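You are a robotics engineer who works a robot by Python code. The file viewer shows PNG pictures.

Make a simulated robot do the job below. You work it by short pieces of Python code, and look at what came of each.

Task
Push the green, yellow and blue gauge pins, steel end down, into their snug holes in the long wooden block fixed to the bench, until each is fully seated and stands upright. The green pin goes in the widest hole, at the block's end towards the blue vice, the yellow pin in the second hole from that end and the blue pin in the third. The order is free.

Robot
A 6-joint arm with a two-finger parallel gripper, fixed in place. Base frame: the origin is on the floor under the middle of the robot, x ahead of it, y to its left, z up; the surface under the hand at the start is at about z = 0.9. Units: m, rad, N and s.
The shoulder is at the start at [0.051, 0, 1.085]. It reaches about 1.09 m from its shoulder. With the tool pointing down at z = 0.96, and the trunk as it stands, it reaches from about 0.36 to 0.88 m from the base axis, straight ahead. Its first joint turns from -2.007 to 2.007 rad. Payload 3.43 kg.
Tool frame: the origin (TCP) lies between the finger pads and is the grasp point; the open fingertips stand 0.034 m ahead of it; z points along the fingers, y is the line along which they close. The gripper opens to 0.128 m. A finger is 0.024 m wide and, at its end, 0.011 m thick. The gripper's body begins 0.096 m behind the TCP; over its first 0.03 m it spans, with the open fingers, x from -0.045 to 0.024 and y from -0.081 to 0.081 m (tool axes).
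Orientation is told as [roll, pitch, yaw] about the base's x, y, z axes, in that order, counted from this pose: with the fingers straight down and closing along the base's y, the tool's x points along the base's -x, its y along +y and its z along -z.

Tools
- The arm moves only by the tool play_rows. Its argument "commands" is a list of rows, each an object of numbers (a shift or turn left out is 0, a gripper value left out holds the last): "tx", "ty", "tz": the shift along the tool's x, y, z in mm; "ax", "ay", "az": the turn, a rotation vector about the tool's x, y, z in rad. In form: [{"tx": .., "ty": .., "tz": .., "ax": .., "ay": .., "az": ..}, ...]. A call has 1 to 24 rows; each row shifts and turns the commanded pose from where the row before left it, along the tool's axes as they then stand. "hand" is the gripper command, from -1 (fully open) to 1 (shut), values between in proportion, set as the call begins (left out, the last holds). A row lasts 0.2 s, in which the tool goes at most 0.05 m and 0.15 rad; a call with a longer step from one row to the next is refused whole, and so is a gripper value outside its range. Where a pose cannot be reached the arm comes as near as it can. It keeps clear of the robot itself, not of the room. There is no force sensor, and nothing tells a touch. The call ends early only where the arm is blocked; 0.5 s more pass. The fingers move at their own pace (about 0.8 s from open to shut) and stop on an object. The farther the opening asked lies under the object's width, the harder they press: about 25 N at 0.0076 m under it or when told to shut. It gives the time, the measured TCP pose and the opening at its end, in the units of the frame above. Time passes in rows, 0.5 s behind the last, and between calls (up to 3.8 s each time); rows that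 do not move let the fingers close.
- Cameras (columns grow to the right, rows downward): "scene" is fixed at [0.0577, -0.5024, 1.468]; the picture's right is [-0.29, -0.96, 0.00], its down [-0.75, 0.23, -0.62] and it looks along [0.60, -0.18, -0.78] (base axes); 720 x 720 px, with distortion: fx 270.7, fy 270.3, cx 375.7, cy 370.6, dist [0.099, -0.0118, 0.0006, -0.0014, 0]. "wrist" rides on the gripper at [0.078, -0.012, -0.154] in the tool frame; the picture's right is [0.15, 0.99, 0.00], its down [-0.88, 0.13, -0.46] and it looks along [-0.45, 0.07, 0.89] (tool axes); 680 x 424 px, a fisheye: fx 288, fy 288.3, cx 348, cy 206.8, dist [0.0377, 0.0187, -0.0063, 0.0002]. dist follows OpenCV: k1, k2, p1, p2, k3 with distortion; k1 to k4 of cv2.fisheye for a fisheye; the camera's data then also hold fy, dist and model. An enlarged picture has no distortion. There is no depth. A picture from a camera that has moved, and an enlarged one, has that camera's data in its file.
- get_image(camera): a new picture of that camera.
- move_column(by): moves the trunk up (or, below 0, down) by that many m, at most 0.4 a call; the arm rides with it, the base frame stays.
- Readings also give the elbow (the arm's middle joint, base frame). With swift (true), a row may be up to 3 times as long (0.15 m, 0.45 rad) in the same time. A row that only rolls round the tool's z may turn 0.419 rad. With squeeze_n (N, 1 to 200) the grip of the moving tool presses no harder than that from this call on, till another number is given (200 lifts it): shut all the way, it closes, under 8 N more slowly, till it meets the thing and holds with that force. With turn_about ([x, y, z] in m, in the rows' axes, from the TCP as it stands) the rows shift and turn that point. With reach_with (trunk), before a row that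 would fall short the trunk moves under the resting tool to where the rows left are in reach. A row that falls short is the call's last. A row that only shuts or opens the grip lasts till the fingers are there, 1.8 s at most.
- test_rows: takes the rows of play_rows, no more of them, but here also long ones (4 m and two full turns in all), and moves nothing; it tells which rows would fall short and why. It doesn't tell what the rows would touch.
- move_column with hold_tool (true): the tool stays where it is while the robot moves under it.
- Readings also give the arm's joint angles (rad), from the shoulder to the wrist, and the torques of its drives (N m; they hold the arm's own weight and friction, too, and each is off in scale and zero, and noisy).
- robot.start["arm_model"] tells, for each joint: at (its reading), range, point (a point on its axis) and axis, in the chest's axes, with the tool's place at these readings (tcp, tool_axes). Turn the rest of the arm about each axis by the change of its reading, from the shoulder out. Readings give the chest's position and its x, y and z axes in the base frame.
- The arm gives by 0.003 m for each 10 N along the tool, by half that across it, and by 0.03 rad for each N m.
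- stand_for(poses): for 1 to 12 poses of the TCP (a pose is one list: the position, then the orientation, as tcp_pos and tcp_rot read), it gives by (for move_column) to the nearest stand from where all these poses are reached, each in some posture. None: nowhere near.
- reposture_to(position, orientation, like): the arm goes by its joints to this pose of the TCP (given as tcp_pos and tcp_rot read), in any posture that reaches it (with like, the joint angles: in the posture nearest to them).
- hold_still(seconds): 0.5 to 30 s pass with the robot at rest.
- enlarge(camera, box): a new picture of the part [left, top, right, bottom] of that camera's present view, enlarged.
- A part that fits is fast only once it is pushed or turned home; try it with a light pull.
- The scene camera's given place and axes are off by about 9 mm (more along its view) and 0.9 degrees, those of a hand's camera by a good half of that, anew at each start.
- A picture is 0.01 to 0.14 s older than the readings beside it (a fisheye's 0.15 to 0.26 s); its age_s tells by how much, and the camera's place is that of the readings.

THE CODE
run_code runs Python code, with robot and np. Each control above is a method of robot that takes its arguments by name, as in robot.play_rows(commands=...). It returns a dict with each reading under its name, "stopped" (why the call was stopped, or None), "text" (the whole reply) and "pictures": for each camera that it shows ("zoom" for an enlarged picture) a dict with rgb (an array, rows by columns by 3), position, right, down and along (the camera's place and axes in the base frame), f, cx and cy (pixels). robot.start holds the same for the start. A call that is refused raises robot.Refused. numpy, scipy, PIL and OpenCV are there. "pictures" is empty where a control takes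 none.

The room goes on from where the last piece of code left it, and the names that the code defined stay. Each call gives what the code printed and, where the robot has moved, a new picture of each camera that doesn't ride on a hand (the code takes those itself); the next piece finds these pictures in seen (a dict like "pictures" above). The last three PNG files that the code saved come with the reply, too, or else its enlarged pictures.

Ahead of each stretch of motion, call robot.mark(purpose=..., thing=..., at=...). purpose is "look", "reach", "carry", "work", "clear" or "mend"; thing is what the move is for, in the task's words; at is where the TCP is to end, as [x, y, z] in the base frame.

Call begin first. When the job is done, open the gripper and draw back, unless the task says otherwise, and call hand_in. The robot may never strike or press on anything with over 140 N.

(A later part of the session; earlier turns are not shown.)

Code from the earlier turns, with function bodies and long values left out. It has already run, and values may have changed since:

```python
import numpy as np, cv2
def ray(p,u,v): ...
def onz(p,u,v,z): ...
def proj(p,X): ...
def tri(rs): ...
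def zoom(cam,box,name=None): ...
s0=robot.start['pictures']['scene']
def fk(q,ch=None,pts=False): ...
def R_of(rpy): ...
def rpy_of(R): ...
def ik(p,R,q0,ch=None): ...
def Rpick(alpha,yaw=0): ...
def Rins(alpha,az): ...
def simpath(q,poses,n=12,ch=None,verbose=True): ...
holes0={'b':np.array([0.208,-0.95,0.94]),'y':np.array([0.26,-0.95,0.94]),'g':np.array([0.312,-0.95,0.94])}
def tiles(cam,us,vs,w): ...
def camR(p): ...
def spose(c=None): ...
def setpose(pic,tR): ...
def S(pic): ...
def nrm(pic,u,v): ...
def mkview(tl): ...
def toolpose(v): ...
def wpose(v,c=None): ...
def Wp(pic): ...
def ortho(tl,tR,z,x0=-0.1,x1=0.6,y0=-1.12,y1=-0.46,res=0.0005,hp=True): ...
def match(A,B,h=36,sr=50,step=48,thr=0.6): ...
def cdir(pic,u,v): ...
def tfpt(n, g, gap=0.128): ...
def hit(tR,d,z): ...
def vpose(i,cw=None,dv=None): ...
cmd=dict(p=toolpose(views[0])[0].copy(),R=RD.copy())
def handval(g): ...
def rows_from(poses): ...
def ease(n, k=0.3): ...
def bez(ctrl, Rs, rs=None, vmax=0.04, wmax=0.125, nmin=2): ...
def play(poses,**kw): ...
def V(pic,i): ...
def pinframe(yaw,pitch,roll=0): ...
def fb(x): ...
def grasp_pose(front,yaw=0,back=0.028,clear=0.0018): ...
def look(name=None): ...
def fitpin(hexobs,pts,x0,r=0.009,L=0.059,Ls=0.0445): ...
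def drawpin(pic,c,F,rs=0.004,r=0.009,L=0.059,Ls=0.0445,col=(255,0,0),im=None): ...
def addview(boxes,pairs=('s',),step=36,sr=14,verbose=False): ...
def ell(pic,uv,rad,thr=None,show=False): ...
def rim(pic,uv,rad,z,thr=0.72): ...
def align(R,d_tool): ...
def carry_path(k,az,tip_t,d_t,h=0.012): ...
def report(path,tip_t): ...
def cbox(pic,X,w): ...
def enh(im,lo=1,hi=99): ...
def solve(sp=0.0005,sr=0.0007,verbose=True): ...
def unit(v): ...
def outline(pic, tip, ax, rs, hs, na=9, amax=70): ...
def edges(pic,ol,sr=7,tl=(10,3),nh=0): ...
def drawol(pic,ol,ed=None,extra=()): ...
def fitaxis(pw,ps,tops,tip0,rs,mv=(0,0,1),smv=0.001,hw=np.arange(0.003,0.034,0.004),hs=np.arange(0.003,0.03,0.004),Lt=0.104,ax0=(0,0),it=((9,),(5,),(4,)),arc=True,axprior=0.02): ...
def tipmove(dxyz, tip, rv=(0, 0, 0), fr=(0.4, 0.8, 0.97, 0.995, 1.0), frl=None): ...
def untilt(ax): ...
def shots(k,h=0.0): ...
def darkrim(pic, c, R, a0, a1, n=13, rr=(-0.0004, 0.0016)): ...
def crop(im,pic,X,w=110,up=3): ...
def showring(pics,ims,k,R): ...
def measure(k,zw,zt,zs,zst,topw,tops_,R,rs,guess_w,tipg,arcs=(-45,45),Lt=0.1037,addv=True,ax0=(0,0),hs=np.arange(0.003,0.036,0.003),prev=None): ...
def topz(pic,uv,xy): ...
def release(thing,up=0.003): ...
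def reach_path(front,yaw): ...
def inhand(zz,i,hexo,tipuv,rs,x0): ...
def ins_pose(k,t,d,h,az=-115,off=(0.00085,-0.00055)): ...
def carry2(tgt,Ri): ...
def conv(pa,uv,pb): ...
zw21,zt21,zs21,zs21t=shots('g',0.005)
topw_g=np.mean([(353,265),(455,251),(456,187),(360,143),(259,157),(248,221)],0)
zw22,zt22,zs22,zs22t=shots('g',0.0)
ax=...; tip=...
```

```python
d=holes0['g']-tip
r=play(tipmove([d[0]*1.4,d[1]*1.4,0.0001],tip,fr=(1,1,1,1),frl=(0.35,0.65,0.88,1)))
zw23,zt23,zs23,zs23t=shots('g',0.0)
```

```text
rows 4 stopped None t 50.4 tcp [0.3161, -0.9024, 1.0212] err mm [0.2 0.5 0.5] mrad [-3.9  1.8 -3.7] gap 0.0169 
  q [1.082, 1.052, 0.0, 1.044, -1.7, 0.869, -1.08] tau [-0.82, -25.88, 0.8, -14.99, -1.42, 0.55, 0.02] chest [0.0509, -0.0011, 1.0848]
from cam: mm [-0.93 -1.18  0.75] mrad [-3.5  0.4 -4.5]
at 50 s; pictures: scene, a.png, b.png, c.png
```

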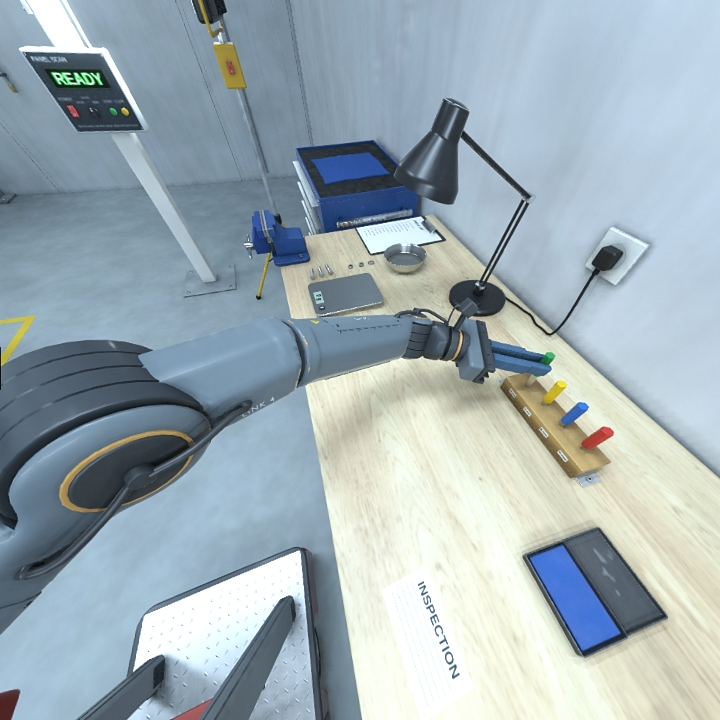

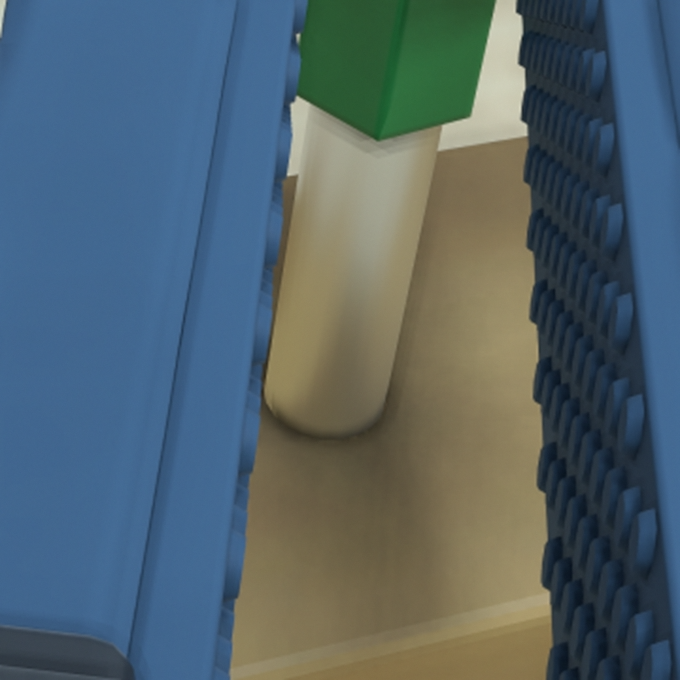

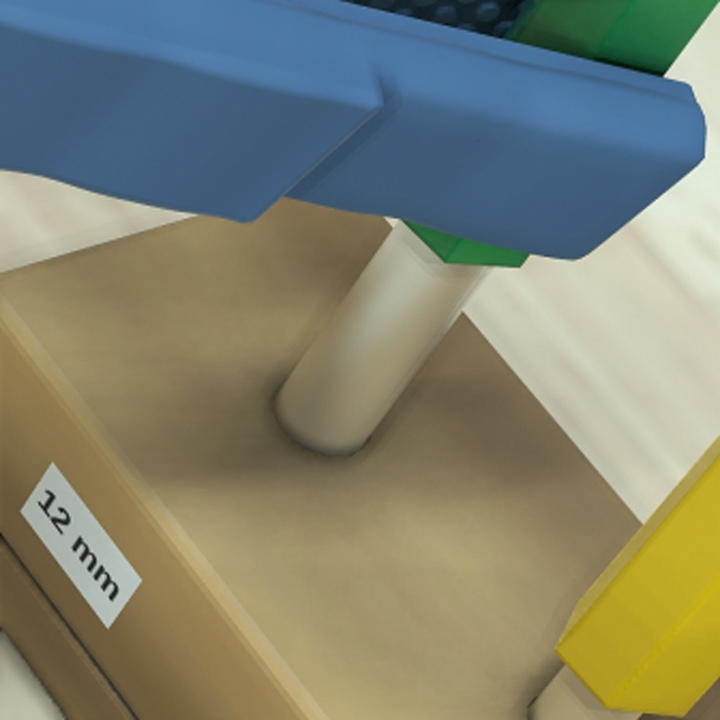

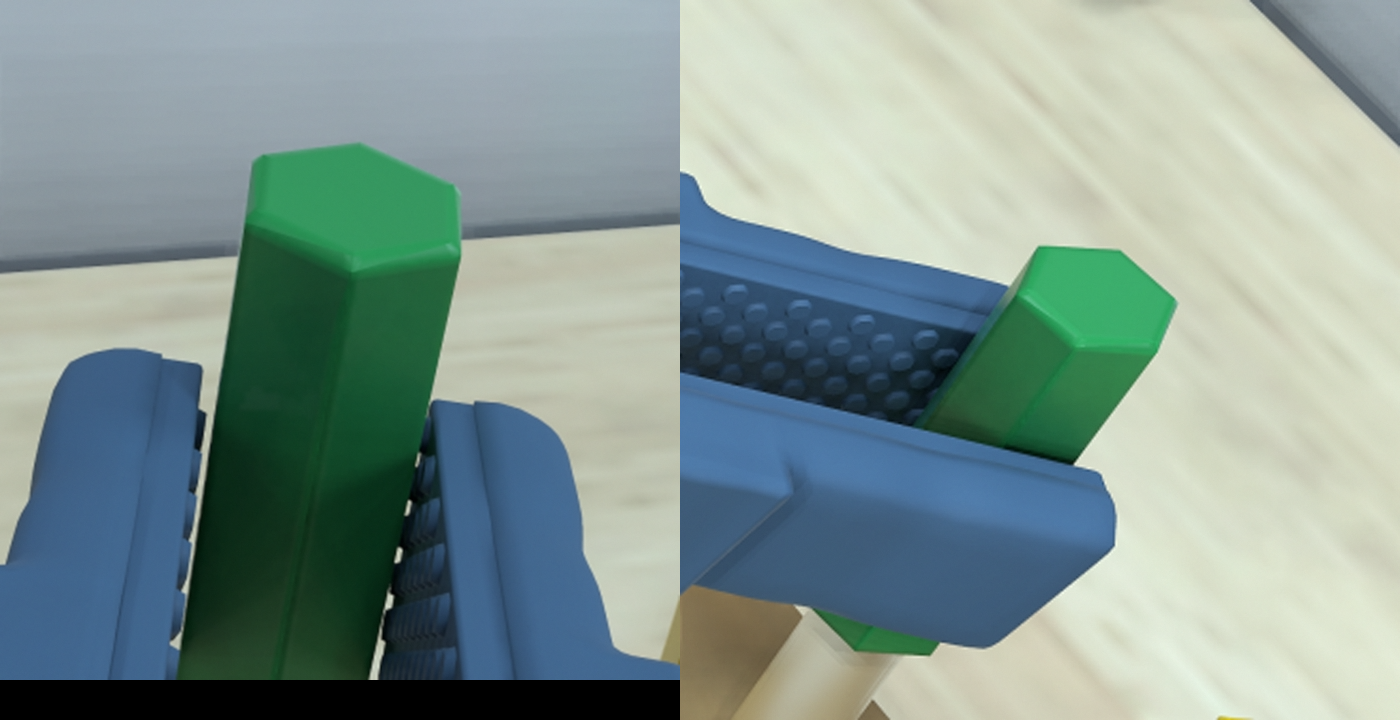

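```python
h,e=topz(zs23t,np.mean([(1039,245),(1120,250),(1178,302),(1157,351),(1075,347),(1017,294)],0)-[680,0],holes0['g'][:2]); print(h,e)
r=play(tipmove([0,0,-0.0315],holes0['g'],untilt(ax)*0.6,fr=(0.06,0.18,0.34,0.51,0.67,0.80,0.90,0.97,1.0),frl=(0.3,0.6,0.9,1,1,1,1,1,1)))
zw24,zt24,zs24,zs24t=shots('g',-0.015)
```

```text
0.102418245270955 0.0002396527383719289
rows 9 stopped None t 52.3 tcp [0.3165, -0.9047, 0.9934] err mm [ 0.6 -1.6  4.1] mrad [-9.4  2.7 -5.7] gap 0.0169 
  q [1.082, 1.094, 0.0, 1.038, -1.735, 0.876, -1.03] tau [-0.28, -21.55, 0.68, -11.59, -0.05, 0.02, 0.11] chest [0.0508, -0.0009, 1.0849]
from cam: mm [-0.35 -0.88  3.03] mrad [-8.7  2.5 -5.5]
at 52 s; pictures: scene, a.png, b.png, c.png
```

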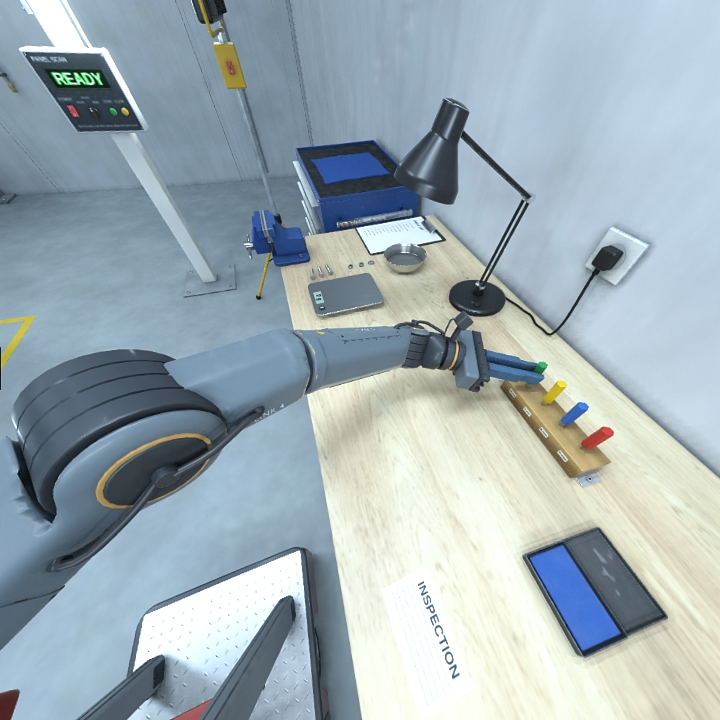

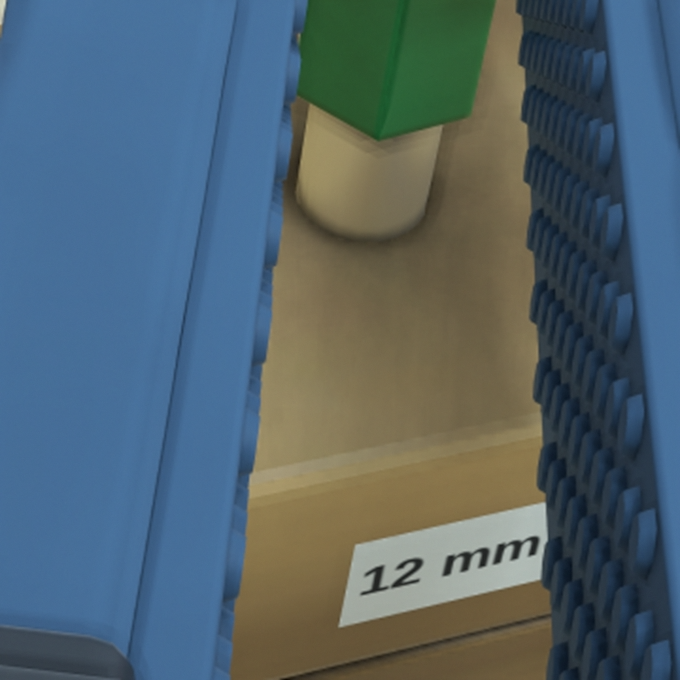

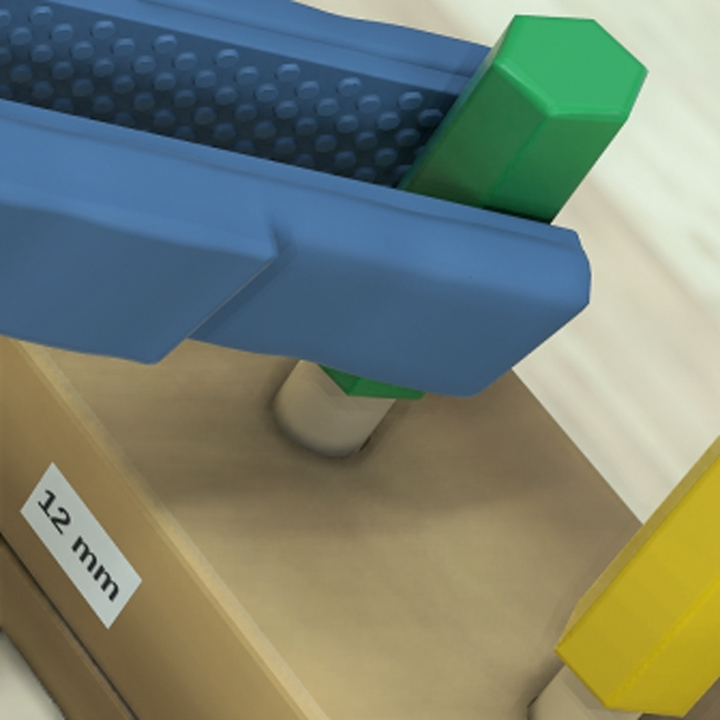

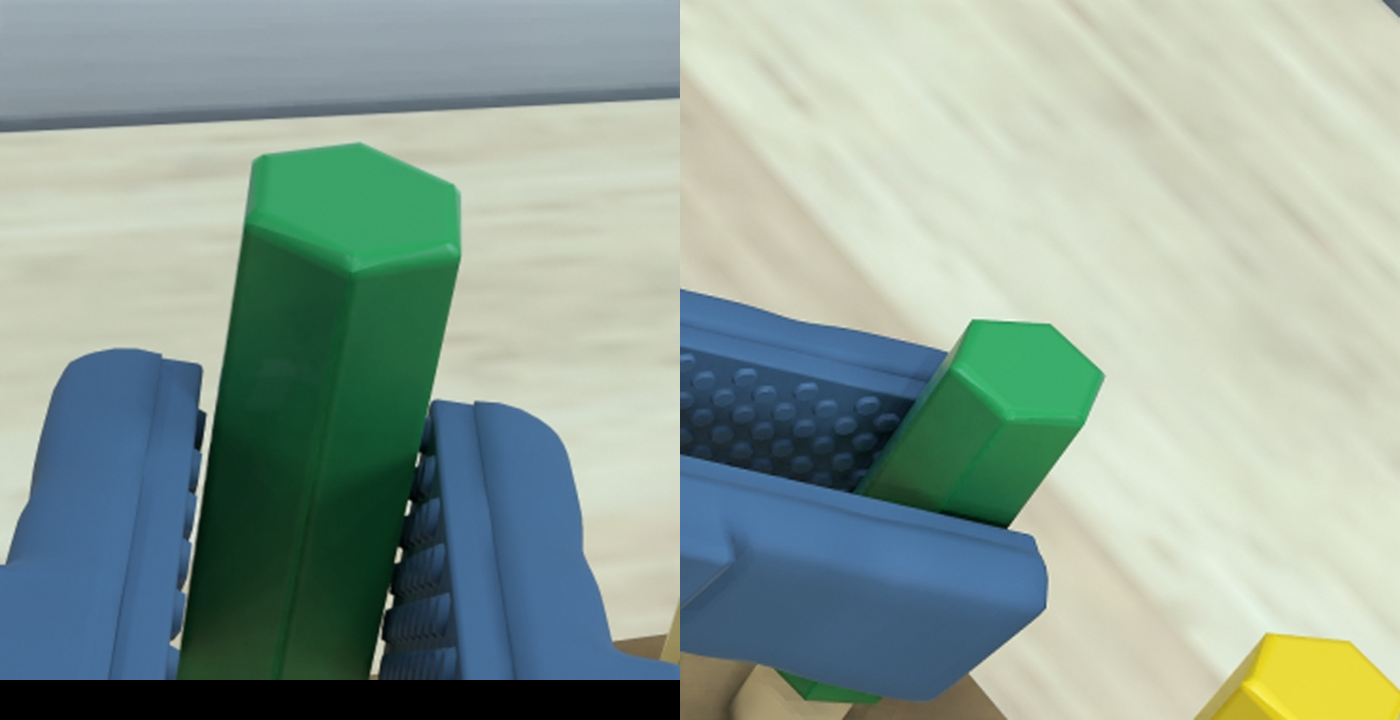

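```python
h,e=topz(zs24t,np.mean([(973,319),(1050,323),(1105,375),(1084,423),(1006,419),(951,367)],0)-[680,0],holes0['g'][:2]); print('green top',h,e)
if h<0.0750:
    p0,R0=cmd['p'].copy(),cmd['R'].copy(); back=-R0[:,2]; u=np.array([0,0,0.003]); Z=np.array([0,0,1.])
    poses=[(p0+u*0.4,R0),(p0+u*0.8,R0),(p0+u,R0)]+[(p0+u+back*b+Z*z,R0) for b,z in [(0.001,0),(0.006,0),(0.019,0.002),(0.040,0.008),(0.064,0.019),(0.086,0.032),(0.102,0.043),(0.110,0.049)]]
    print(robot.test_rows(commands=rows_from(poses))['text'])
    robot.mark(purpose='clear',thing='green gauge pin',at=[float(x) for x in poses[-1][0]])
    r=play(poses,hand=handval(0.042))
    zf=zoom('scene',cbox(S(s0),holes0['y']+[-0.025,0,0.03],135),'a.png'); w=look('b.png')
```

```text
green top 0.0735638813050572 0.0005176925674463497
every row is in reach
rows 11 stopped None t 55.5 tcp [0.3582, -0.8061, 1.0695] err mm [ 0.6 -1.2  1.4] mrad [-0.6  0.4 -2.5] gap 0.0419 
  q [0.965, 0.833, 0.0, 1.349, -1.688, 0.97, -0.995] tau [0.91, -22.04, 0.7, -14.53, -1.23, 0.55, -0.06] chest [0.0509, -0.001, 1.0848]
from cam: mm [-1.49 -0.07  0.8 ] mrad [ 0.2 -0.1 -1. ]
at 56 s; pictures: scene, a.png, b.png
```

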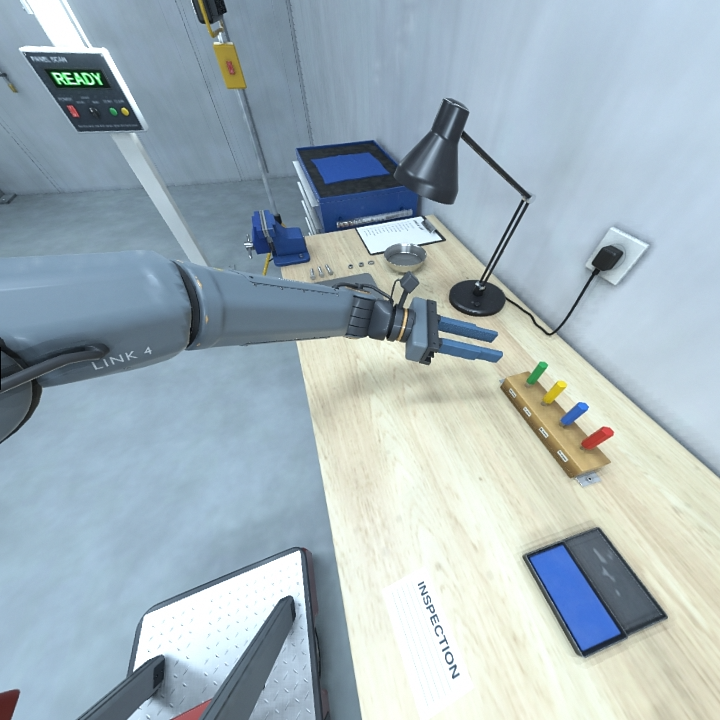

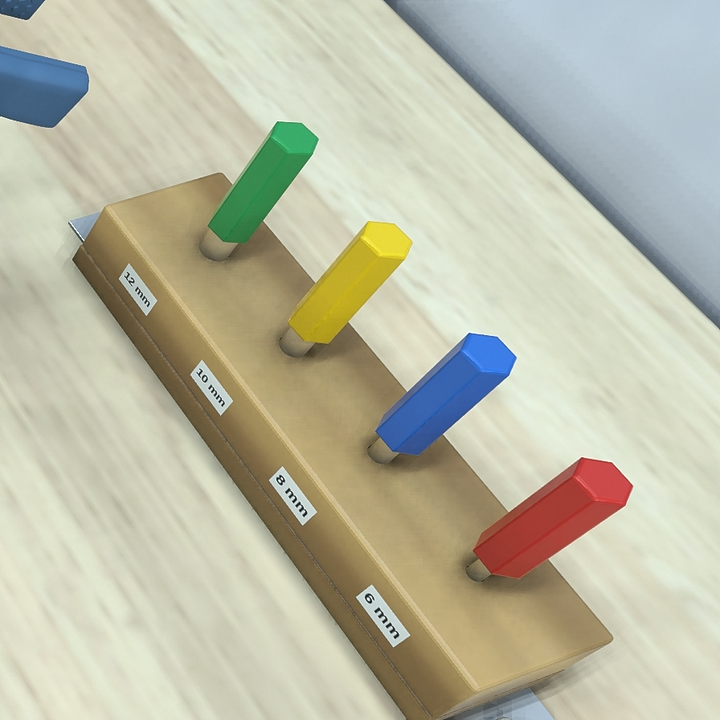

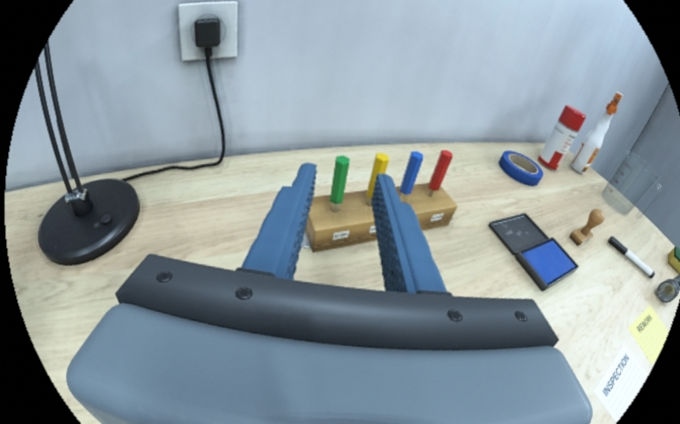

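```python
hr=holes0['b']+(holes0['b']-holes0['y'])
for n,xy,vs in [('green',holes0['g'],[(278,122),(302,123),(319,138),(312,154),(288,152),(271,136)]),('yellow',holes0['y'],[(368,222),(394,223),(412,243),(404,259),(379,257),(361,238)]),('blue',holes0['b'],[(470,334),(498,337),(517,358),(509,376),(481,372),(462,351)]),('red',hr,[(584,458),(615,463),(633,487),(625,504),(595,500),(576,476)])]:
    h,e=topz(zf,np.mean(vs,0),xy[:2]); print(n,'top above block mm',round(h*1e3,1),'sideways off axis mm',round(e*1e3,2))
zfw=zoom('wrist',[305,125,465,255],'a.png')
```

```text
green top above block mm 74.3 sideways off axis mm 0.05
yellow top above block mm 73.9 sideways off axis mm 0.12
blue top above block mm 74.1 sideways off axis mm 0.49
red top above block mm 74.7 sideways off axis mm 0.26
at 56 s; pictures: a.png
```

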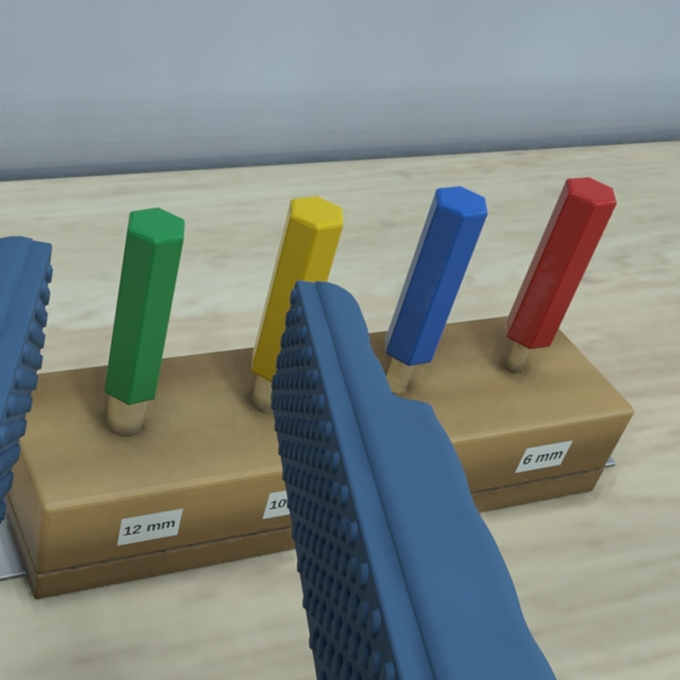

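Request:
hand_in()

```text
Handed in.
```

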